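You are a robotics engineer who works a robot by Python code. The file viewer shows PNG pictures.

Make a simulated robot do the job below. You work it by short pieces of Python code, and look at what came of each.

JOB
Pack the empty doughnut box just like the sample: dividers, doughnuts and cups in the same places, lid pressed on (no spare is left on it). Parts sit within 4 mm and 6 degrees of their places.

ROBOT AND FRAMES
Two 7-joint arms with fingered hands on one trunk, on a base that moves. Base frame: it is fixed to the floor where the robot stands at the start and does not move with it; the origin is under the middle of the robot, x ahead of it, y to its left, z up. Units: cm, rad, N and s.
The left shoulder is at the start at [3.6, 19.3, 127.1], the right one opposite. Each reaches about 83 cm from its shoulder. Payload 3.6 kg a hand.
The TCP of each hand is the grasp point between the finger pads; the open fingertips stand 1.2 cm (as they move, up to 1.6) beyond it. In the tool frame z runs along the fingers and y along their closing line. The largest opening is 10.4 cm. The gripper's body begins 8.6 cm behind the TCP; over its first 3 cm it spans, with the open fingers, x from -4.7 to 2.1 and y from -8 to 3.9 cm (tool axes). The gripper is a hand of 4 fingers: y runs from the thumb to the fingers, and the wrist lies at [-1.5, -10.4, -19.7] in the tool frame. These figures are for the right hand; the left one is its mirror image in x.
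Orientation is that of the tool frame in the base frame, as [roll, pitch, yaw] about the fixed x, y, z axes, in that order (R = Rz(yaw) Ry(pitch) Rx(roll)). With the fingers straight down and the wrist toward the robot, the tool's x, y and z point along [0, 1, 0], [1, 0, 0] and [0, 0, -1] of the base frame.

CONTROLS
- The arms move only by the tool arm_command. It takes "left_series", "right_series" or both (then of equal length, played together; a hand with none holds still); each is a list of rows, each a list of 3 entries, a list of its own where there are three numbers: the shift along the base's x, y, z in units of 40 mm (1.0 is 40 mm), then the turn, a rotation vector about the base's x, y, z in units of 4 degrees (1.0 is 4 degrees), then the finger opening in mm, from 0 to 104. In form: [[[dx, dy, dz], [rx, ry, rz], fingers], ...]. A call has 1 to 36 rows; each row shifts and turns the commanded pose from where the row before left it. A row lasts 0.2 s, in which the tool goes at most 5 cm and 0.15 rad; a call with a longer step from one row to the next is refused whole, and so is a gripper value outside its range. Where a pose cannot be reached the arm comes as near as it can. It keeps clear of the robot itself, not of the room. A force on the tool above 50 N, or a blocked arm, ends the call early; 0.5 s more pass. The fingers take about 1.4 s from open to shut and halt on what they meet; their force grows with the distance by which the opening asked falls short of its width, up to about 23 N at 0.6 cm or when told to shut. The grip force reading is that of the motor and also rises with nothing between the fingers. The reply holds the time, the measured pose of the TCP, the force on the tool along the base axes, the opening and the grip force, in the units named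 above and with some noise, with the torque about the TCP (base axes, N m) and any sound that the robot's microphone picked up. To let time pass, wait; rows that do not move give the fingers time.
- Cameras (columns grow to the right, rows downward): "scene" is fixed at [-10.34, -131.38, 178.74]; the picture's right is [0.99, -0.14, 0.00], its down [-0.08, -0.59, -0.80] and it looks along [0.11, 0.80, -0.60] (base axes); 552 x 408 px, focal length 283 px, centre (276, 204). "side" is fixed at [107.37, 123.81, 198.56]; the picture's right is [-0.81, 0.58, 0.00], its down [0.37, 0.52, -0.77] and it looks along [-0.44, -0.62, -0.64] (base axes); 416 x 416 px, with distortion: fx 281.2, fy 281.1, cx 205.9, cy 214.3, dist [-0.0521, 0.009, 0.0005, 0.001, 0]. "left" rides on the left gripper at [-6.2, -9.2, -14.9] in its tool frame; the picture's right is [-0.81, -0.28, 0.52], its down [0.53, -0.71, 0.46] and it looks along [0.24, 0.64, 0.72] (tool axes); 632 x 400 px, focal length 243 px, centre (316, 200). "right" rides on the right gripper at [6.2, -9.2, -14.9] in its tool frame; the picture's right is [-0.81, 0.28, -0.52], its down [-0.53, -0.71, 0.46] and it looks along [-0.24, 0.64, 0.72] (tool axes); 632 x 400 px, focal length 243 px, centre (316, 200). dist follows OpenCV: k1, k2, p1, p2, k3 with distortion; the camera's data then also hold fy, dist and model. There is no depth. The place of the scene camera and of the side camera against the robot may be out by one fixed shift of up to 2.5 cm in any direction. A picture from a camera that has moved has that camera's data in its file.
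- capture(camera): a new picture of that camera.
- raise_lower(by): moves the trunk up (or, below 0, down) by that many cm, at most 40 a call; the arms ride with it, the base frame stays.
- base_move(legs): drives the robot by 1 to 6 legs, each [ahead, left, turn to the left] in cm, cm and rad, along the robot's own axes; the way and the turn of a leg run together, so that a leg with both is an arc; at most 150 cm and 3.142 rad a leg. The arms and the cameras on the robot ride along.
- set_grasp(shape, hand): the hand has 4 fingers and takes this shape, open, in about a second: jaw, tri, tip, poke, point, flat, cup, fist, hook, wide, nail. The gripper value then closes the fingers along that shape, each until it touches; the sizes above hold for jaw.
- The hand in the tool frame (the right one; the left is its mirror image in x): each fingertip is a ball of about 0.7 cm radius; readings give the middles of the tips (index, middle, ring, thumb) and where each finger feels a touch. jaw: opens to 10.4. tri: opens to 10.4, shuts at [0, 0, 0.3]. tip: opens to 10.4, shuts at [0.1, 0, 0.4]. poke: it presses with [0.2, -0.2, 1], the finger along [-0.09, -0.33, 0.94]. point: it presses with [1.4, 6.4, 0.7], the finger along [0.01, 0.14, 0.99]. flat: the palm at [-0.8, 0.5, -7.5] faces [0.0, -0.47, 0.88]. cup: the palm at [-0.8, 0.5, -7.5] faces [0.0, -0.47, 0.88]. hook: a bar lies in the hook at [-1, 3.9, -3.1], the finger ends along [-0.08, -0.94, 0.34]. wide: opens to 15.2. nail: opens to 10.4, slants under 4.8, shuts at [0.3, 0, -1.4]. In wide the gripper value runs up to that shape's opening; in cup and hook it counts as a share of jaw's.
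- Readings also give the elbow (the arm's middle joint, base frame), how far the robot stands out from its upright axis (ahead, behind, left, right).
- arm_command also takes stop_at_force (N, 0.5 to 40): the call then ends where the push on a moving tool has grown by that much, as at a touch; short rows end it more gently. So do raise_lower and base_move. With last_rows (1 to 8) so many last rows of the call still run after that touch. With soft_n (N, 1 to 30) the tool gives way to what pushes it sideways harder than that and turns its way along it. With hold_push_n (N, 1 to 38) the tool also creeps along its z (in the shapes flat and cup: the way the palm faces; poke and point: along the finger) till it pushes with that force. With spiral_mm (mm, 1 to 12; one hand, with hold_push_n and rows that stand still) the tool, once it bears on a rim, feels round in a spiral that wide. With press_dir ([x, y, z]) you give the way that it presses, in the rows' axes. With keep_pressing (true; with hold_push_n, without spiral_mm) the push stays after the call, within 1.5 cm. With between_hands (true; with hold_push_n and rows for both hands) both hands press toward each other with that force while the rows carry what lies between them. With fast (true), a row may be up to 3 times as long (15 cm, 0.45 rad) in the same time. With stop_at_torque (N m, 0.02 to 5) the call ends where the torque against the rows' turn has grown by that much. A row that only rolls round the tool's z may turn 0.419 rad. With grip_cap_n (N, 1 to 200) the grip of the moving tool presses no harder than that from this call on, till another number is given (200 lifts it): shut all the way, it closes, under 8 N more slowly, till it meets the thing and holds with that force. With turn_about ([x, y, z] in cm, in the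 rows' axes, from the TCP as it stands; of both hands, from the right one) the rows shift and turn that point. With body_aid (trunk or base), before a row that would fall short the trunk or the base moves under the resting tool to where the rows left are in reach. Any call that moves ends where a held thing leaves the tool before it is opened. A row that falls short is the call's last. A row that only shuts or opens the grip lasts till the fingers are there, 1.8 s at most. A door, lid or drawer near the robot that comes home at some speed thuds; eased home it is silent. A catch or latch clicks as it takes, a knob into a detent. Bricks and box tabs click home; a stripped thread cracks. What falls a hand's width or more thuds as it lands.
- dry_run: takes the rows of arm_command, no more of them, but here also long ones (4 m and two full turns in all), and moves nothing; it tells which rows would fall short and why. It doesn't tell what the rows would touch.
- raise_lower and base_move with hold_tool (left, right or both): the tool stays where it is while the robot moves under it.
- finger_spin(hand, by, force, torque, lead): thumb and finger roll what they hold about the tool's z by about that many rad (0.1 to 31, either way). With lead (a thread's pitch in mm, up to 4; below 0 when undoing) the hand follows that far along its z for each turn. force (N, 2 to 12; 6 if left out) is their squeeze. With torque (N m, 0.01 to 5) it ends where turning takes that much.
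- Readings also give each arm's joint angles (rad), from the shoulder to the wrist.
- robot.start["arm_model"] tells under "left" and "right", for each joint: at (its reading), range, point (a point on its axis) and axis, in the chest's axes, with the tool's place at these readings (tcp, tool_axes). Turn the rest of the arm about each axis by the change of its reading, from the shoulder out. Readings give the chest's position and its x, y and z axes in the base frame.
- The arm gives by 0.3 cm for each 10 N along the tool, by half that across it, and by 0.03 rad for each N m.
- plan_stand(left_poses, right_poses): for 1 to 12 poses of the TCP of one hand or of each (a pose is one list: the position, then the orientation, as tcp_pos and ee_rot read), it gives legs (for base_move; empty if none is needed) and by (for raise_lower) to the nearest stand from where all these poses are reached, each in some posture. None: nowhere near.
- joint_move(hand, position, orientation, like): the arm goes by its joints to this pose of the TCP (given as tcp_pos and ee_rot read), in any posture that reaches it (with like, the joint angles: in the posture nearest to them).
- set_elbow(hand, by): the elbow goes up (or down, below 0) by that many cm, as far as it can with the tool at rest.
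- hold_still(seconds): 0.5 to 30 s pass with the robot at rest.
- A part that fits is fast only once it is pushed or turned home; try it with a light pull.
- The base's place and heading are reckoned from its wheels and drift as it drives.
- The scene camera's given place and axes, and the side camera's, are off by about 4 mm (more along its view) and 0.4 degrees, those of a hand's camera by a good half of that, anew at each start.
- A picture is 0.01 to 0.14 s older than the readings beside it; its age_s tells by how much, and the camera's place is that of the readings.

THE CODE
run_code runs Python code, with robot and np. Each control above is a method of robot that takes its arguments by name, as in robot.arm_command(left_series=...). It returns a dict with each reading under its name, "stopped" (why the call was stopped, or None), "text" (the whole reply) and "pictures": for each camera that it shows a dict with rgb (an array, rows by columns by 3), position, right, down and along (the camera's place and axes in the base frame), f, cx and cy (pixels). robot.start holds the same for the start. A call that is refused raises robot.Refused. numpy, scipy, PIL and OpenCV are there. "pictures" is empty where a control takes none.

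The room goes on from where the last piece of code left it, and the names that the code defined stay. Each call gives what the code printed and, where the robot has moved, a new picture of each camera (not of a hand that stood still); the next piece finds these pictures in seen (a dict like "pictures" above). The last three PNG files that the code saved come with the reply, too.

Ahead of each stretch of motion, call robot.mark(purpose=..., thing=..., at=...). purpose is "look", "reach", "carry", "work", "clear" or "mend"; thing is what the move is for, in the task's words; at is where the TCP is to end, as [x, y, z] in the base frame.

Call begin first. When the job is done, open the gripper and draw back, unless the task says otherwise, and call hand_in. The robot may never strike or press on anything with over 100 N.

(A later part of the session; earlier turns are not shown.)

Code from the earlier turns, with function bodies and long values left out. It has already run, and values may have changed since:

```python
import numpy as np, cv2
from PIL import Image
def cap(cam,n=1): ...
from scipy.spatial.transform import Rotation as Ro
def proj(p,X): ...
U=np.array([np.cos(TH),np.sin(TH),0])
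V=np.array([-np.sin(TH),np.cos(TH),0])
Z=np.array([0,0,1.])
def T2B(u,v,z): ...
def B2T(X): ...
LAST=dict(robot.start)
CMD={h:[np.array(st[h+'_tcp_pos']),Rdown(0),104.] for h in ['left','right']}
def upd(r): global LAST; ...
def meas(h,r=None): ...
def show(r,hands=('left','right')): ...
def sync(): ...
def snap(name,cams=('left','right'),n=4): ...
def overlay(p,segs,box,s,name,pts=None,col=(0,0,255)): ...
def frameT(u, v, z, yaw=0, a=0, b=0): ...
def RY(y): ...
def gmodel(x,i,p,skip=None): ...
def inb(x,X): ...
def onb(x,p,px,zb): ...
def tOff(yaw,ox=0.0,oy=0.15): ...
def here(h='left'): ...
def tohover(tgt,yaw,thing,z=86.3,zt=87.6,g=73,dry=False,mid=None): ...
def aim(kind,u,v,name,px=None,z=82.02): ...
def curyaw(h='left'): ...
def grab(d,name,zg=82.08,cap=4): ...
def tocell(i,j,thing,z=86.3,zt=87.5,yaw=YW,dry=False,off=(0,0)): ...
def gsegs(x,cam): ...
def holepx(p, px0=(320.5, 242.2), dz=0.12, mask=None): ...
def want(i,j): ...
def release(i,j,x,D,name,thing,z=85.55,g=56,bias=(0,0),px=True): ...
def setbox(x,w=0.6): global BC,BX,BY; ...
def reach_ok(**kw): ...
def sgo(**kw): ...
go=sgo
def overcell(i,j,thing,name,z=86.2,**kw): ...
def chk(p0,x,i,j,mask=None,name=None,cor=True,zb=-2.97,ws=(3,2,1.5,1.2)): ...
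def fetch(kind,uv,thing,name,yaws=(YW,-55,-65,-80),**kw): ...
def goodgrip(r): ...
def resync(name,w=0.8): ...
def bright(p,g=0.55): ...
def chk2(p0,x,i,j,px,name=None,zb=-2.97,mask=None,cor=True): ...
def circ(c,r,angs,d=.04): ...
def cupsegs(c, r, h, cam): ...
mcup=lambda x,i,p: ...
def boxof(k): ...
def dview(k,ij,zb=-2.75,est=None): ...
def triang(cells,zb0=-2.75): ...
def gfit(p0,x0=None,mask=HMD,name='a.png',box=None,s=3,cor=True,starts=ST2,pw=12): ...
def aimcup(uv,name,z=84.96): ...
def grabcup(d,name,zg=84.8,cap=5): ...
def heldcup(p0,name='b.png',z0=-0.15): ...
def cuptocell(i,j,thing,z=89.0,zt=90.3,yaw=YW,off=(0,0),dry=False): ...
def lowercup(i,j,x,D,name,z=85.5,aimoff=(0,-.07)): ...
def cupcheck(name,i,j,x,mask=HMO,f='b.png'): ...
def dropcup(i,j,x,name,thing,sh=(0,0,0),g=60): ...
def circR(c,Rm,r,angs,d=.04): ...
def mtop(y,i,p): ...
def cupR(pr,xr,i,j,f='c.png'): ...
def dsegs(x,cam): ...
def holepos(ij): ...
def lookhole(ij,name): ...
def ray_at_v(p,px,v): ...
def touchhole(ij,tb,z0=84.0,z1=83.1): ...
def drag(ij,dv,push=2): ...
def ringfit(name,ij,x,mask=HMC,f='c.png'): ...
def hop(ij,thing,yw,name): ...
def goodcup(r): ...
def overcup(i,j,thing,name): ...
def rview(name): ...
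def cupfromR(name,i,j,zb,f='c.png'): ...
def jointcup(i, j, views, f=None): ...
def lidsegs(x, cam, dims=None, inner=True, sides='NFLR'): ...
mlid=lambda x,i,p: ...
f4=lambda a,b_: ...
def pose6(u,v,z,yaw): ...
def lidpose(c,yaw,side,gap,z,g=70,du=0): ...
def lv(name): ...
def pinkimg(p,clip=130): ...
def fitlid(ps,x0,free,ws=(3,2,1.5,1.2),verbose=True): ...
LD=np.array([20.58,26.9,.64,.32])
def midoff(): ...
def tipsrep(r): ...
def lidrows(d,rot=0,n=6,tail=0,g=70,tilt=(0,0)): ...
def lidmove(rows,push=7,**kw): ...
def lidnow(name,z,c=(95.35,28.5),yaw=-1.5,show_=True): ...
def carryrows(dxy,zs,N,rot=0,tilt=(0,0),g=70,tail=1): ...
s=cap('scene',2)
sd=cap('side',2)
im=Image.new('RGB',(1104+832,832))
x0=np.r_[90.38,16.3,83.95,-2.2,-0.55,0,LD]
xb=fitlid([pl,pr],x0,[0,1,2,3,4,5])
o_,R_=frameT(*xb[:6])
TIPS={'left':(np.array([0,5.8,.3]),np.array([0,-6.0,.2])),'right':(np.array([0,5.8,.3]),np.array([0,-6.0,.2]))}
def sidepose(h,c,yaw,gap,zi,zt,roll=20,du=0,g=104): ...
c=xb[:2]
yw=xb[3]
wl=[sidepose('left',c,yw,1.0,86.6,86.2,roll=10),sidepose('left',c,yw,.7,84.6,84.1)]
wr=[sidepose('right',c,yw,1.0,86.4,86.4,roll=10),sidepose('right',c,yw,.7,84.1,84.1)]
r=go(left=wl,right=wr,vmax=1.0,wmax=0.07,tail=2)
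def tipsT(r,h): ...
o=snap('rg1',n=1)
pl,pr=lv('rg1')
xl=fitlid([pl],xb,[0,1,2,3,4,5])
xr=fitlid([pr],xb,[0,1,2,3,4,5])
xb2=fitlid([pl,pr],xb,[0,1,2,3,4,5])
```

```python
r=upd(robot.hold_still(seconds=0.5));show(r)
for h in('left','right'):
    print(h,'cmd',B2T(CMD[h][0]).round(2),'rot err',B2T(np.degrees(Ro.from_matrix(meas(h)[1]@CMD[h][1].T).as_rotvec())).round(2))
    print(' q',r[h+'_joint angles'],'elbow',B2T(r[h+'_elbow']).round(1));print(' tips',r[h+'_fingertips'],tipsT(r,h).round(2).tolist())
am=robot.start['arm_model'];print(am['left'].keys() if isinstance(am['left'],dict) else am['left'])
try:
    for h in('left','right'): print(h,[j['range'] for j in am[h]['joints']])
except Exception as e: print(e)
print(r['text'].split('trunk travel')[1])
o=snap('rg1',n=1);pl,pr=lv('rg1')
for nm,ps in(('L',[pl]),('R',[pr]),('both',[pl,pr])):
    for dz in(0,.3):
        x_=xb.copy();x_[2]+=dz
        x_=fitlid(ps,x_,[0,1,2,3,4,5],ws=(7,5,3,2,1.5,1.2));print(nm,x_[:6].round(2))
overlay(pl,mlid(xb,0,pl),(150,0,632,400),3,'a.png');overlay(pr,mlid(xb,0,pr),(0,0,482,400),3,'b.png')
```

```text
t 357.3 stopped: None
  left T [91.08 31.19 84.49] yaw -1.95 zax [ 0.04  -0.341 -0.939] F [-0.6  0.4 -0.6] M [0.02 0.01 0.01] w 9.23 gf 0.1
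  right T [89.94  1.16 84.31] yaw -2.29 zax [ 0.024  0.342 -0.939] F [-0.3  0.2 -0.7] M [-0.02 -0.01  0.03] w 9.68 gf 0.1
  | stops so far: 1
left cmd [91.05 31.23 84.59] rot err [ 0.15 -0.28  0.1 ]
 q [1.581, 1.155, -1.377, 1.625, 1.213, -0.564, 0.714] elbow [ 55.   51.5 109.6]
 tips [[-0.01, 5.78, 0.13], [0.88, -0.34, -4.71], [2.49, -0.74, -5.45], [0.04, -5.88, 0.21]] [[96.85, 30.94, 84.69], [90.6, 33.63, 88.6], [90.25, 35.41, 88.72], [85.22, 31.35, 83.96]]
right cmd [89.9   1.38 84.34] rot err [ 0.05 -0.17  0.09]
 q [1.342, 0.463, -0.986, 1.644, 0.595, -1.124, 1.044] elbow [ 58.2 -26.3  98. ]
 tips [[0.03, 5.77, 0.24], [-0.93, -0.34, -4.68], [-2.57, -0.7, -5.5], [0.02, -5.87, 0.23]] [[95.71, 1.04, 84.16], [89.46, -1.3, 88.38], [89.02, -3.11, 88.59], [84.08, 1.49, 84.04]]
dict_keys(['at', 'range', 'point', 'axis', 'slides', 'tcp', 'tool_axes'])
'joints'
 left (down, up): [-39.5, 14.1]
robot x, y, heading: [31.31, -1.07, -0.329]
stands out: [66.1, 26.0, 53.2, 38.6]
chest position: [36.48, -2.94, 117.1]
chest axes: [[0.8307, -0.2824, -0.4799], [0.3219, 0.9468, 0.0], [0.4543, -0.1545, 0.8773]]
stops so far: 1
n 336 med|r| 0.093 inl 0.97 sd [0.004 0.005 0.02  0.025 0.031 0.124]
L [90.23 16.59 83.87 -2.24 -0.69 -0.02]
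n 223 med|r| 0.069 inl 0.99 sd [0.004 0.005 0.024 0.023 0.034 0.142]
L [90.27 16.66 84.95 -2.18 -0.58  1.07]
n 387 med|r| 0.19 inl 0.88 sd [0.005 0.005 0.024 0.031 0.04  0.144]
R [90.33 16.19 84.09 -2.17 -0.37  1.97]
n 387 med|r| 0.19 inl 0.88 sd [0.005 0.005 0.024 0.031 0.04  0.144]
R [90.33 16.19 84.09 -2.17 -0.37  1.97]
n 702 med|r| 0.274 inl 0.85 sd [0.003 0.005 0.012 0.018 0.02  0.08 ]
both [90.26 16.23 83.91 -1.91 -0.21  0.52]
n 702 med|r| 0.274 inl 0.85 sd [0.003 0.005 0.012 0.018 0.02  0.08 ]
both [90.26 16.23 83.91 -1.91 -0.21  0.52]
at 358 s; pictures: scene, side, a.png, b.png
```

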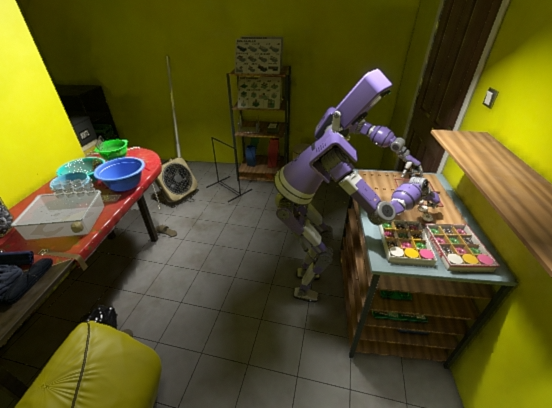

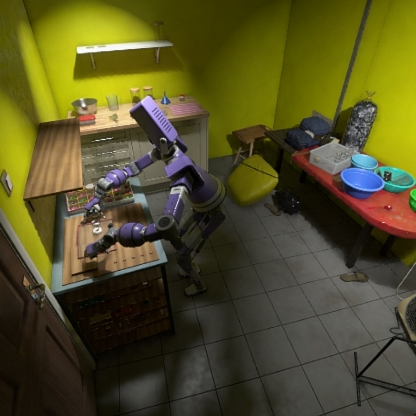

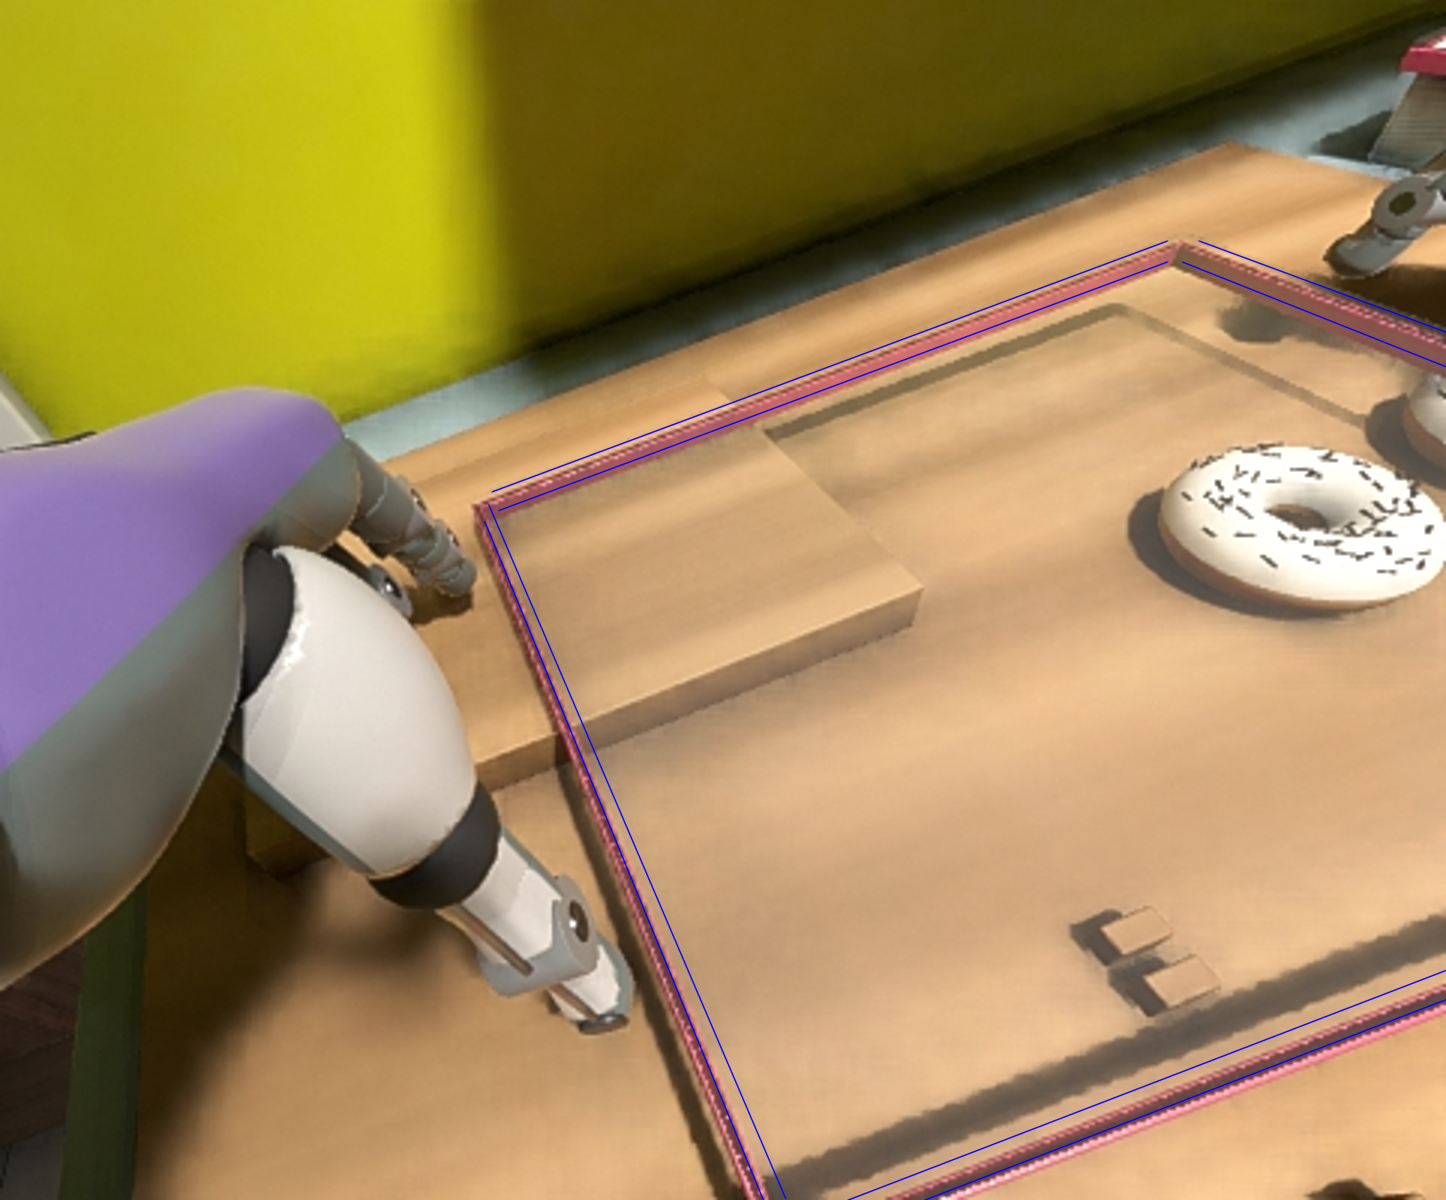

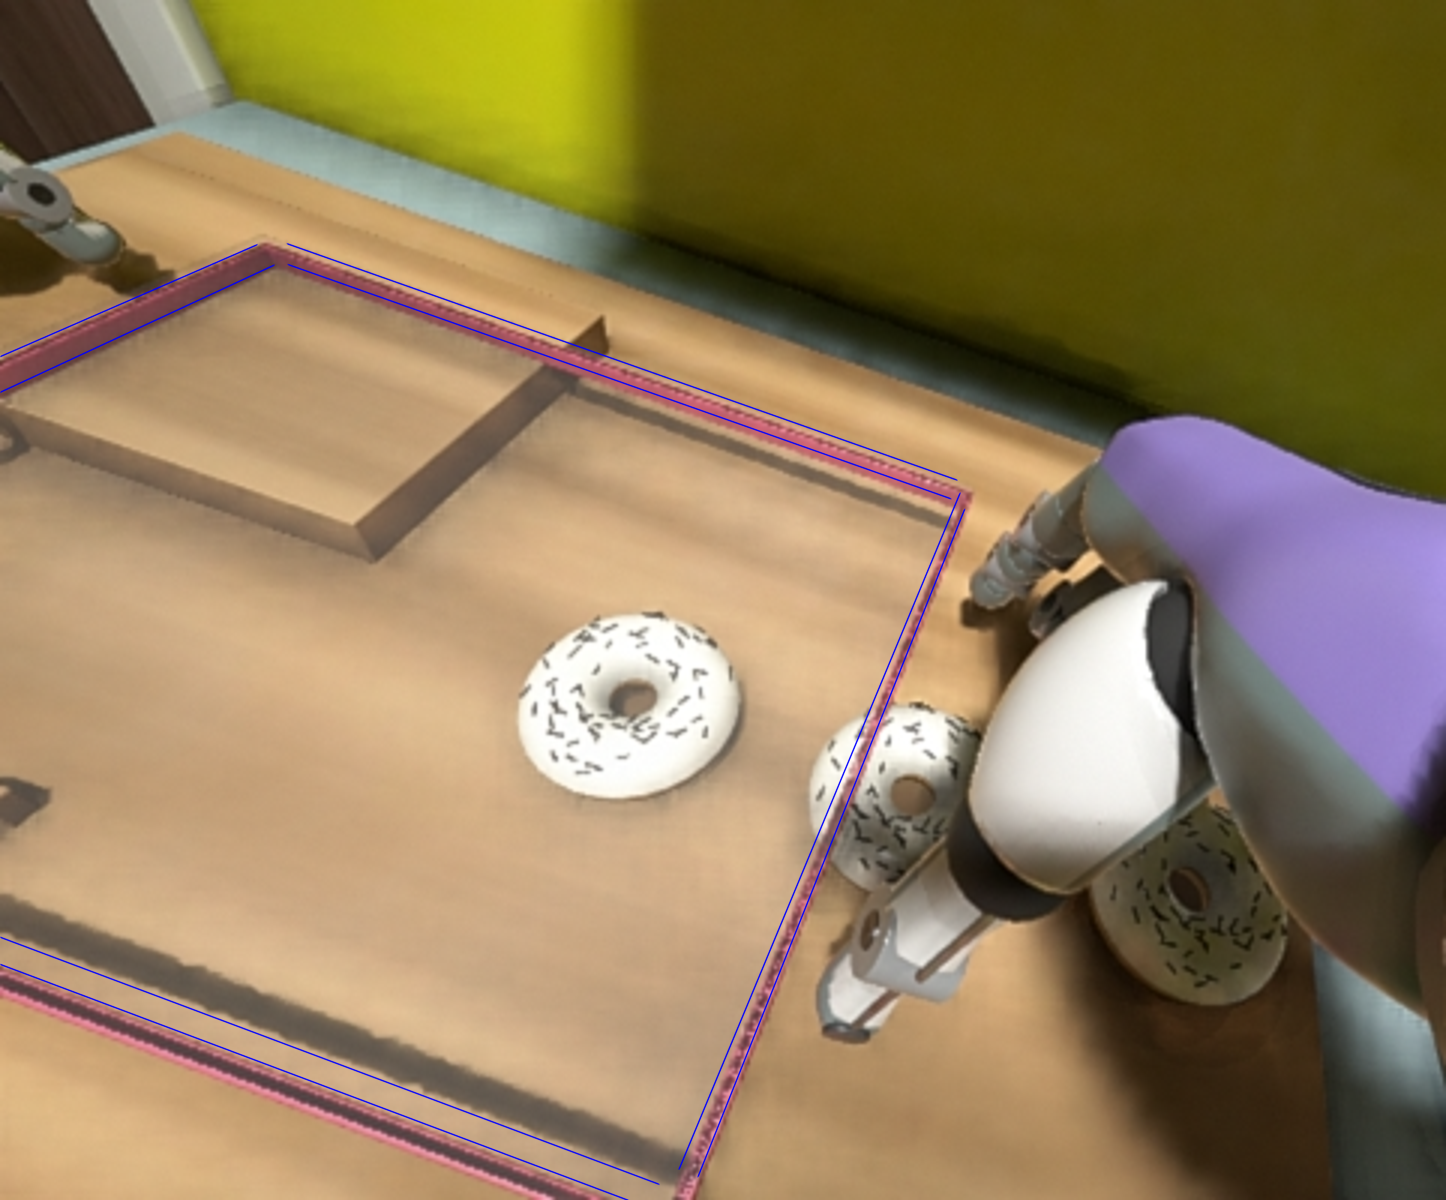

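```python
def rect(p,z,u0,u1,v0,v1,s=20):
    us=np.arange(u1,u0,-1/s);vs=np.arange(v1,v0,-1/s)
    uu,vv=np.meshgrid(us,vs,indexing='ij');Pw=uu[...,None]*U+vv[...,None]*V+z*Z
    q=proj(p,Pw.reshape(-1,3)).reshape(len(us),len(vs),2).astype(np.float32)-.5
    return cv2.remap(p['rgb'],q[...,0],q[...,1],cv2.INTER_CUBIC)
print(T2B(1,0,0),U)
a0,b0=lv('rg0');a1,b1=lv('rg1')
for p in(a0,b0,a1,b1): print(B2T(p['position']).round(2),p.get('age_s'))
ims=[rect(p,83.7,77,104,-1,34,24) for p in(a0,a1,b0,b1)]
for im in ims:
    for u in(80,90,100): cv2.line(im,(0,int((104-u)*24)),(im.shape[1],int((104-u)*24)),(0,0,255),1)
    for v in(3,16,30): cv2.line(im,(int((34-v)*24),0),(int((34-v)*24),im.shape[0]),(0,0,255),1)
Image.fromarray(np.vstack([np.hstack(ims[:2]),np.hstack(ims[2:])])).save('a.png')
```

```text
[ 0.96770917 -0.25206936  0.        ] [ 0.96770917 -0.25206936  0.        ]
[ 80.86  23.79 102.68] 0.032
[ 79.9    7.53 103.13] 0.041
[ 80.96  31.07 100.07] 0.054
[ 80.08   2.39 100.93] 0.038
at 358 s; pictures: a.png
```

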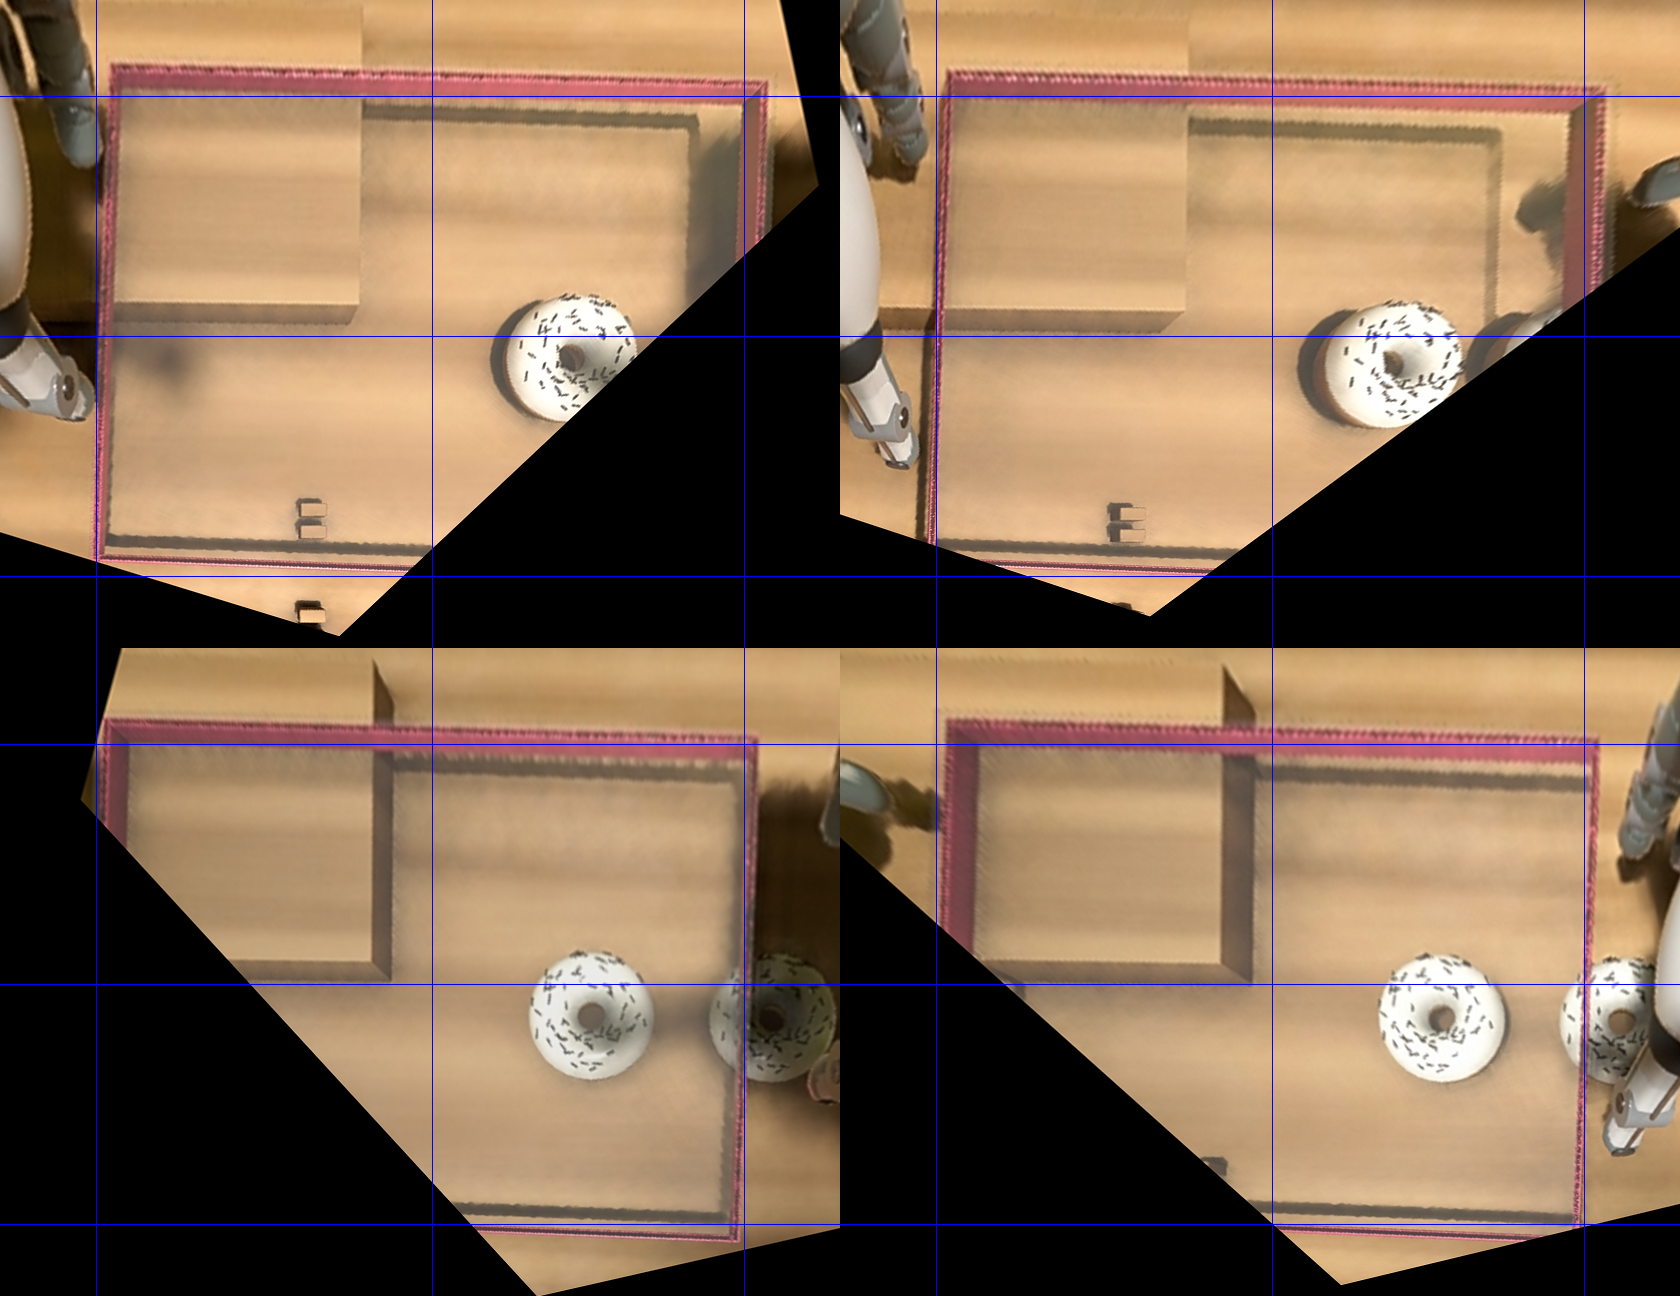

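```python
for h in('left','right'): print(h,np.round(am[h]['range'],2).tolist())
def tv(du,dv,dz): return [float(a)/4 for a in du*U+dv*V+dz*Z]
def manual(L,Rr,**kw):
    # L,Rr: lists of (du,dv,dz[,rotvecT deg]) per row, grip from CMD
    ser={}
    for h,rows in(('left',L),('right',Rr)):
        if rows is None: continue
        ser[h+'_series']=[[tv(*a[:3]),([float(b)/4 for b in T2B(*a[3])] if len(a)>3 else [0,0,0]),float(CMD[h][2])] for a in rows]
    r=upd(robot.arm_command(**ser,**kw))
    for h,rows in(('left',L),('right',Rr)):
        if rows is None: continue
        if r['stopped']: CMD[h][0],CMD[h][1]=meas(h,r)
        else:
            for a in rows:
                CMD[h][0]=CMD[h][0]+T2B(*a[:3])
                if len(a)>3: CMD[h][1]=Ro.from_rotvec(np.radians(T2B(*a[3]))).as_matrix()@CMD[h][1]
    return r
def rep(r):
    show(r)
    for h in('left','right'):
        t=tipsT(r,h);print('  ',h,'I',t[0].round(2),'T',t[3].round(2),'tool',r[h+'_fingertips'][0],r[h+'_fingertips'][3],'cmd-meas',B2T(CMD[h][0]-meas(h,r)[0]).round(2))
robot.mark(purpose='mend',thing='lid',at=[float(a) for a in CMD['left'][0]-1.2*Z])
dz=[.2,.25,.2,.15,.1,.1,.1,.1,.1,.1]
r=manual([(0,0,-a) for a in dz],[(0,.035,-a*.72) for a in dz],stop_at_force=2.0)
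rep(r)
```

```text
left [[-1.15, 2.97], [-0.4, 2.57], [-2.57, 2.57], [0.03, 2.51], [-2.86, 2.86], [-2.01, 2.01], [-3.0, 3.0]]
right [[-1.15, 2.97], [-0.4, 2.57], [-2.57, 2.57], [0.03, 2.51], [-2.86, 2.86], [-2.01, 2.01], [-3.0, 3.0]]
t 361.4 stopped: None
  left T [91.15 31.16 83.11] yaw -1.95 zax [ 0.04  -0.341 -0.939] F [ 0.2 -0.7  0. ] M [0.01 0.   0.  ] w 9.23 gf 0.1
  right T [89.77  1.51 83.44] yaw -2.29 zax [ 0.024  0.342 -0.939] F [ 0.3 -1.   0.2] M [ 0.01 -0.02 -0.02] w 9.68 gf 0.0
  | left joints allow a turn about the tool's z of: [0.0, -2.443]
  | right joints allow a turn about the tool's z of: [1.92, -1.92]
  | stops so far: 1
   left I [96.92 30.91 83.31] T [85.29 31.33 82.58] tool [-0.01, 5.78, 0.13] [0.04, -5.88, 0.21] cmd-meas [-0.1   0.07  0.08]
   right I [95.54  1.39 83.29] T [83.91  1.84 83.17] tool [0.03, 5.77, 0.24] [0.02, -5.87, 0.23] cmd-meas [ 0.14  0.23 -0.11]
at 362 s; pictures: scene, right, left, side
```

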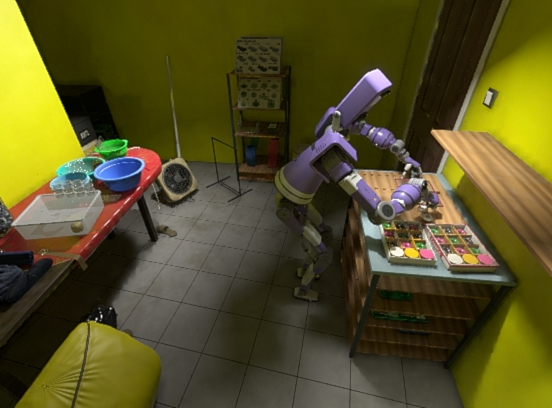

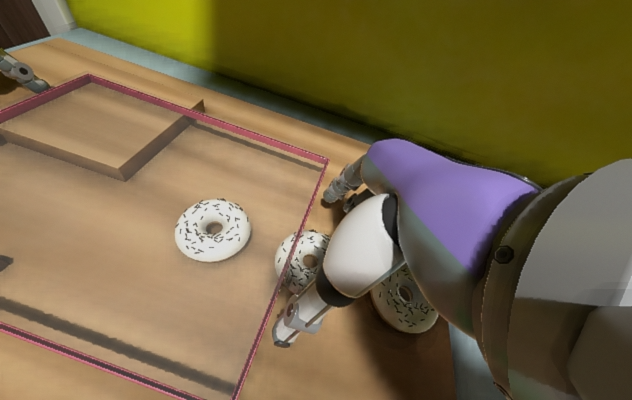

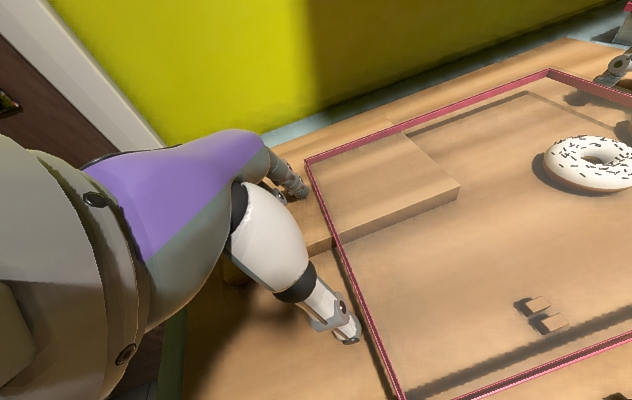

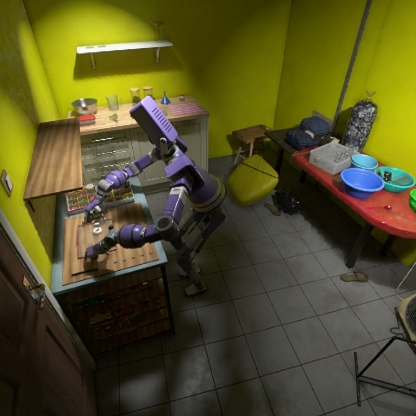

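```python
o=snap('rg2',n=2);pl,pr=lv('rg2')
xl=fitlid([pl],np.r_[90.25,16.55,83.87,-2.24,-.69,0,LD],[0,1,2,3,4,5],ws=(3,2,1.5,1.2));print('L',xl[:6].round(2))
xr=fitlid([pr],np.r_[90.05,16.2,83.75,-2.2,-.6,0,LD],[0,1,2,3,4,5],ws=(3,2,1.5,1.2));print('R',xr[:6].round(2))
tl=T2B(*tipsT(LAST,'left')[0]);tr=T2B(*tipsT(LAST,'right')[0]);tl2=T2B(*tipsT(LAST,'left')[3]);tr2=T2B(*tipsT(LAST,'right')[3])
overlay(pr,[],(0,40,130,140),7,'t1.png',pts=[tl+.27*Z]);overlay(pl,[],(502,30,632,130),7,'t2.png',pts=[tr+.27*Z])
im=Image.new('RGB',(1820,700));im.paste(Image.open('t1.png'),(0,0));im.paste(Image.open('t2.png'),(910,0));im.save('c.png')
overlay(pl,mlid(xl,0,pl),(230,100,480,400),4,'a.png',pts=[tl+.27*Z,tl2+.27*Z]);overlay(pr,mlid(xr,0,pr),(150,100,400,400),4,'b.png',pts=[tr+.27*Z,tr2+.27*Z])
```

```text
n 322 med|r| 0.193 inl 0.96 sd [0.005 0.005 0.028 0.025 0.059 0.155]
L [90.35 16.59 83.84 -2.1  -0.62 -0.52]
n 411 med|r| 0.179 inl 0.95 sd [0.004 0.003 0.021 0.02  0.031 0.136]
R [90.04 16.17 84.02 -2.3  -0.63 -0.37]
at 365 s; pictures: c.png, a.png, b.png
```

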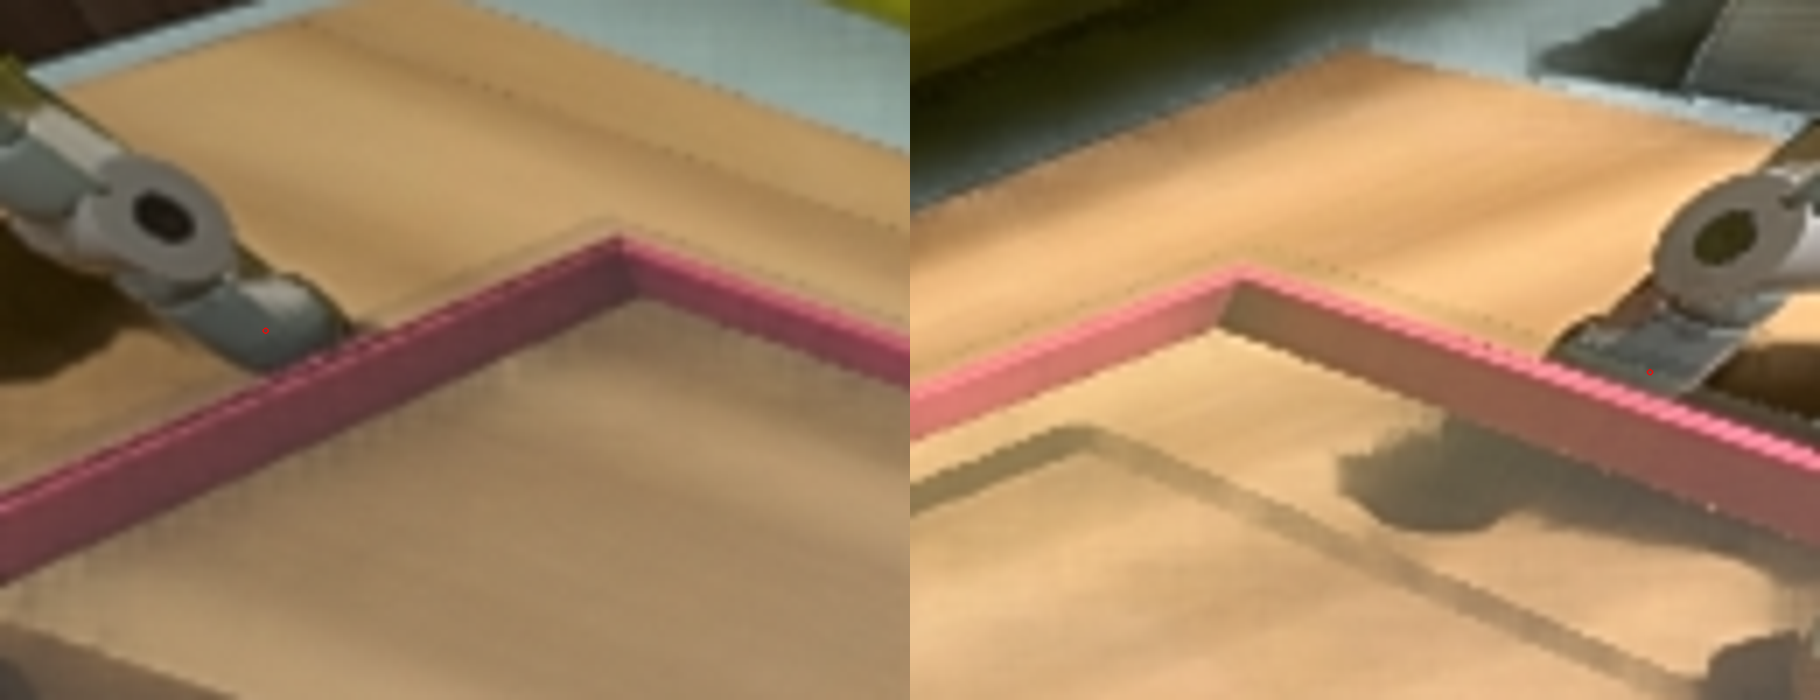

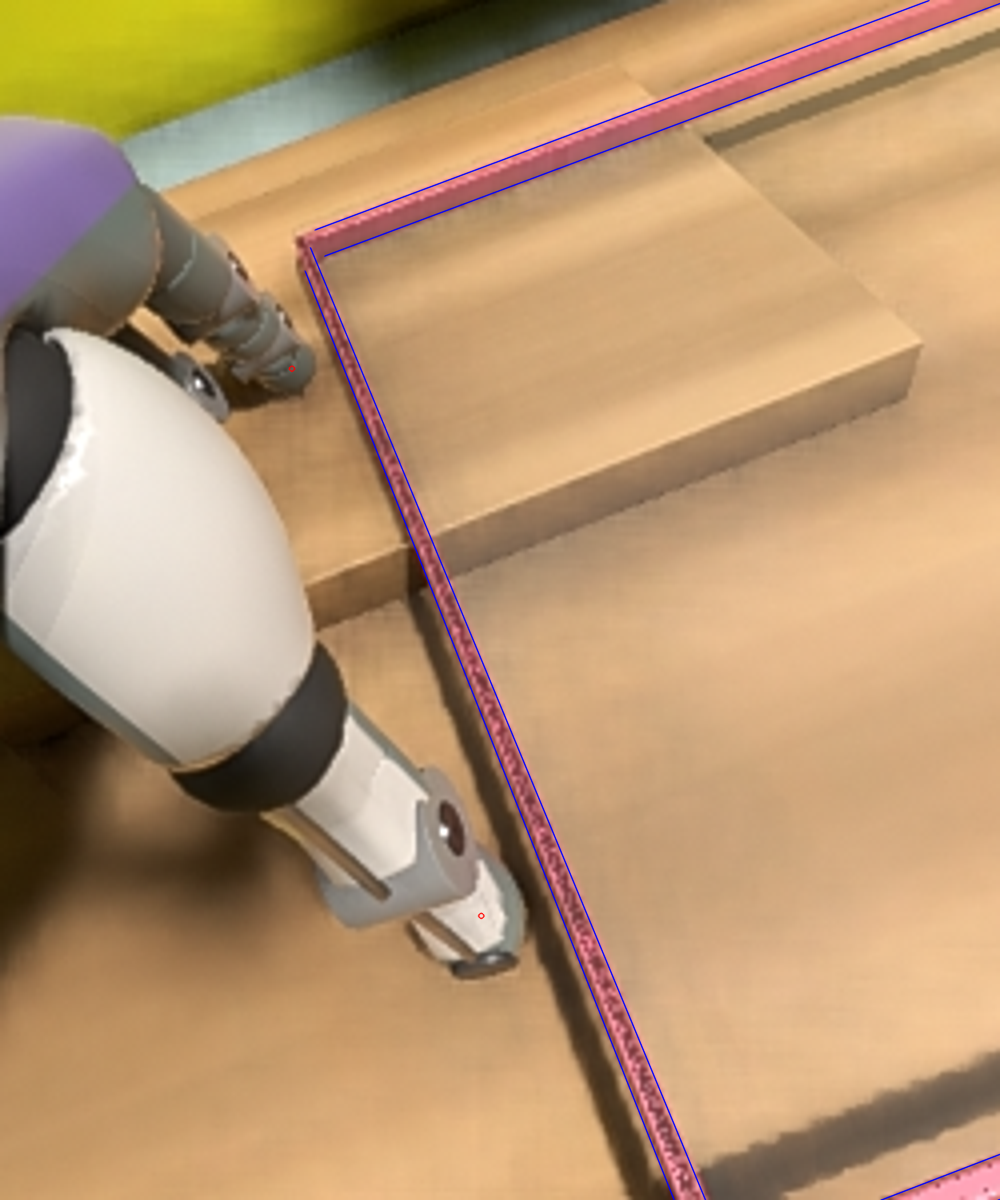

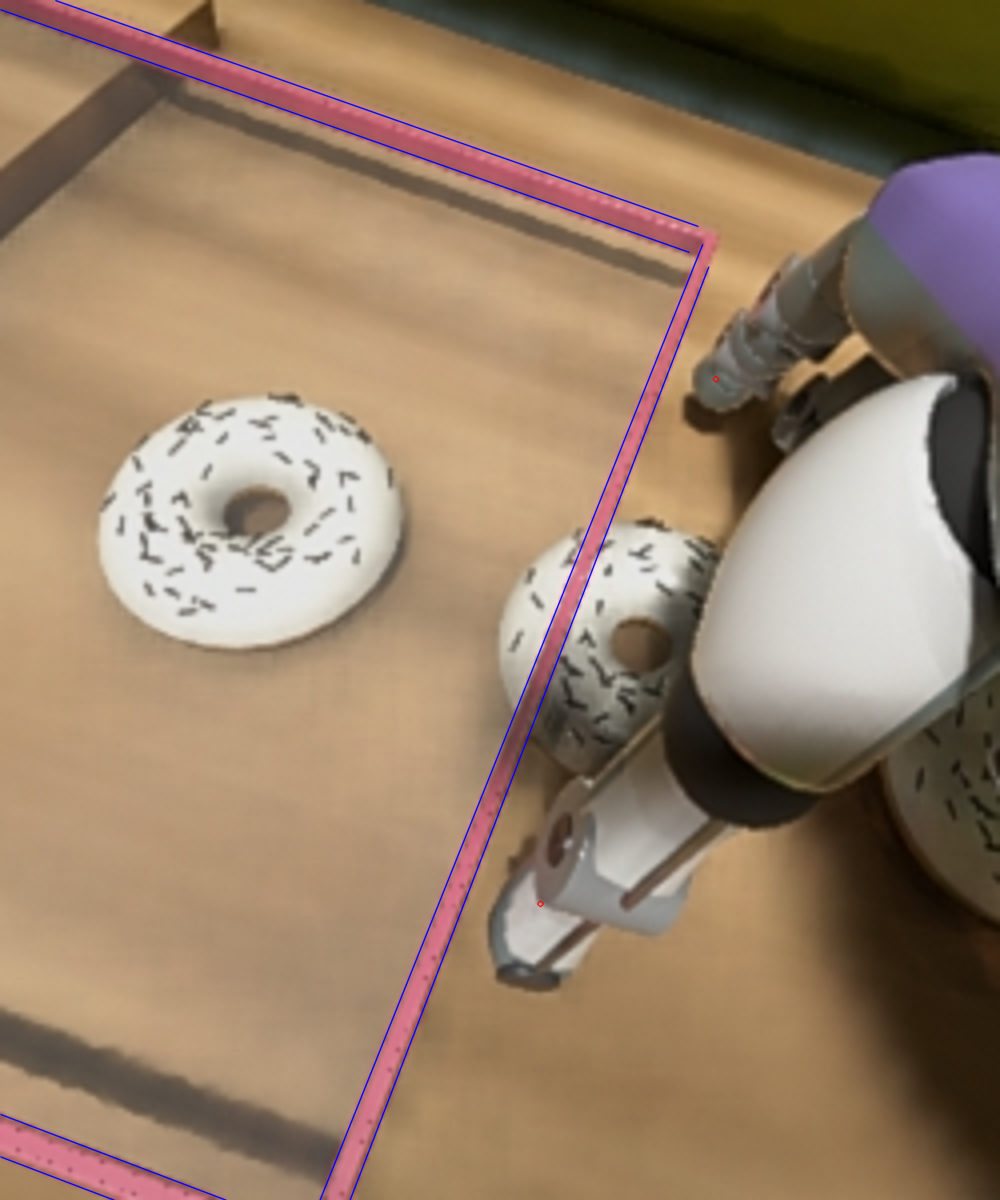

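```python
ev=np.array([np.sin(np.radians(2.2)),np.cos(np.radians(2.2))])
def squeeze(dl,dr,n=4,tail=4):
    r=manual([(*(-ev*dl/n),0)]*n+[(0,0,0)]*tail,[(*(ev*dr/n),0)]*n+[(0,0,0)]*tail);rep(r);return r
robot.mark(purpose='mend',thing='lid',at=[float(a) for a in CMD['left'][0]-.7*V])
r=squeeze(.68,.68,n=5)
print(r.get('left_touch'),r.get('right_touch'));print([k for k in r if 'mean' in k])
```

```text
t 367.6 stopped: None
  left T [91.08 30.61 83.14] yaw -2.07 zax [ 0.04  -0.341 -0.939] F [ 0.5  0.9 -0.4] M [-0.01  0.02  0.01] w 9.71 gf 0.1
  right T [89.93  2.24 83.49] yaw -2.29 zax [ 0.027  0.341 -0.94 ] F [-0.  -2.4 -0.6] M [-0.02  0.03  0.03] w 9.01 gf 0.0
  | left_touch: [[-0.37, 5.86, 0.49], -, -, [-0.58, -5.94, 0.4]]
  | right_touch: [[0.61, 5.76, 0.46], -, -, [0.6, -6.04, 0.37]]
  | left joints allow a turn about the tool's z of: [0.0, -2.443]
  | right joints allow a turn about the tool's z of: [1.92, -1.92]
  | stops so far: 1
   left I [96.85 30.34 83.34] T [85.09 30.9  82.68] tool [-0.01, 5.78, 0.13] [0.12, -6.01, 0.09] cmd-meas [-0.05 -0.05  0.05]
   right I [95.7   2.12 83.35] T [83.91  2.39 83.32] tool [0.03, 5.77, 0.24] [-0.11, -6.02, 0.05] cmd-meas [ 0.    0.17 -0.16]
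[[-0.37, 5.86, 0.49], None, None, [-0.58, -5.94, 0.4]] [[0.61, 5.76, 0.46], None, None, [0.6, -6.04, 0.37]]
['left_mean force', 'right_mean force']
at 368 s; pictures: scene, right, left, side
```

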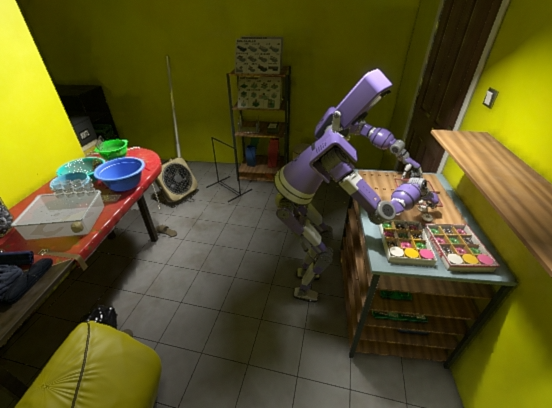

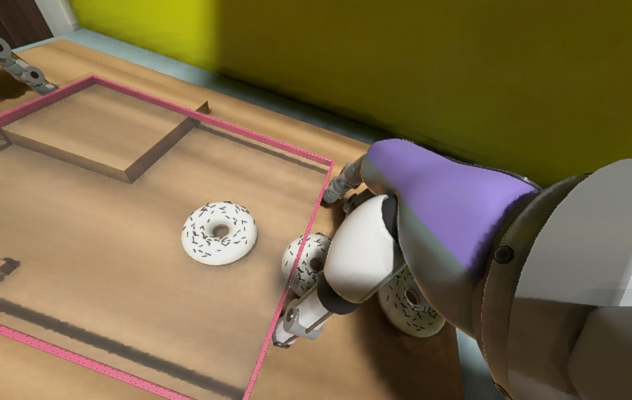

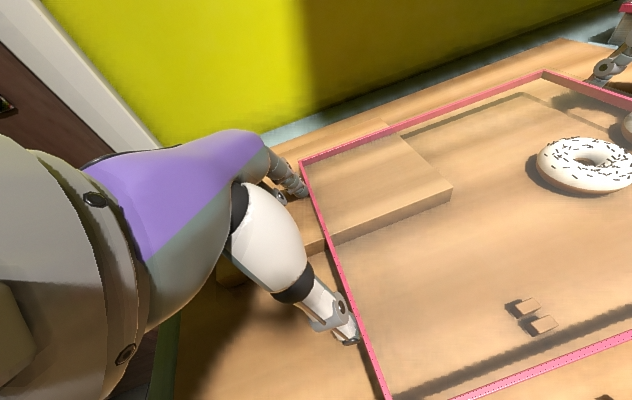

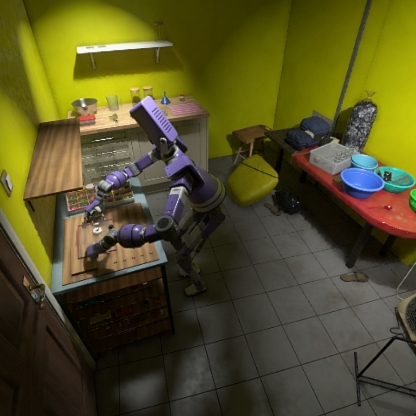

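```python
def mf(r): print('  meanF',[B2T(r[h+'_mean force']).round(2).tolist() for h in('left','right') if h+'_mean force' in r],'sep %.2f'%np.linalg.norm(meas('left',r)[0]-meas('right',r)[0]),'cmd sep %.2f'%np.linalg.norm(CMD['left'][0]-CMD['right'][0]))
mf(r)
r=squeeze(.26,.26,n=3);mf(r)
```

```text
meanF [[0.15, 1.41, 0.08], [0.06, -1.61, -0.15]] sep 28.39 cmd sep 28.16
t 371.7 stopped: None
  left T [91.37 30.8  83.31] yaw -1.66 zax [ 0.05  -0.341 -0.939] F [1.6 7.8 2.8] M [-0.   -0.2   0.14] w 8.59 gf 0.1
  right T [89.93  2.21 83.45] yaw -2.17 zax [ 0.023  0.341 -0.94 ] F [-0.4 -6.1  0.5] M [-0.02 -0.01  0.09] w 8.61 gf 0.1
  | left_touch: [[-0.12, 5.19, 0.81], -, -, [-0.7, -5.61, 0.29]]
  | right_touch: [[0.49, 4.85, 0.58], -, -, [0.36, -5.68, 0.38]]
  | left joints allow a turn about the tool's z of: [0.0, -2.443]
  | right joints allow a turn about the tool's z of: [1.92, -1.92]
  | stops so far: 1
   left I [96.38 30.52 83.15] T [85.86 30.78 82.86] tool [0.04, 5.0, 0.49] [-0.13, -5.52, 0.15] cmd-meas [-0.36 -0.5  -0.12]
   right I [94.84  2.15 83.03] T [84.19  2.45 83.26] tool [-0.04, 4.91, 0.49] [-0.02, -5.74, 0.13] cmd-meas [ 0.01  0.46 -0.12]
  meanF [[1.38, 6.19, 2.78], [-0.95, -5.55, 0.39]] sep 28.62 cmd sep 27.64
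at 372 s; pictures: scene, right, left, side
```

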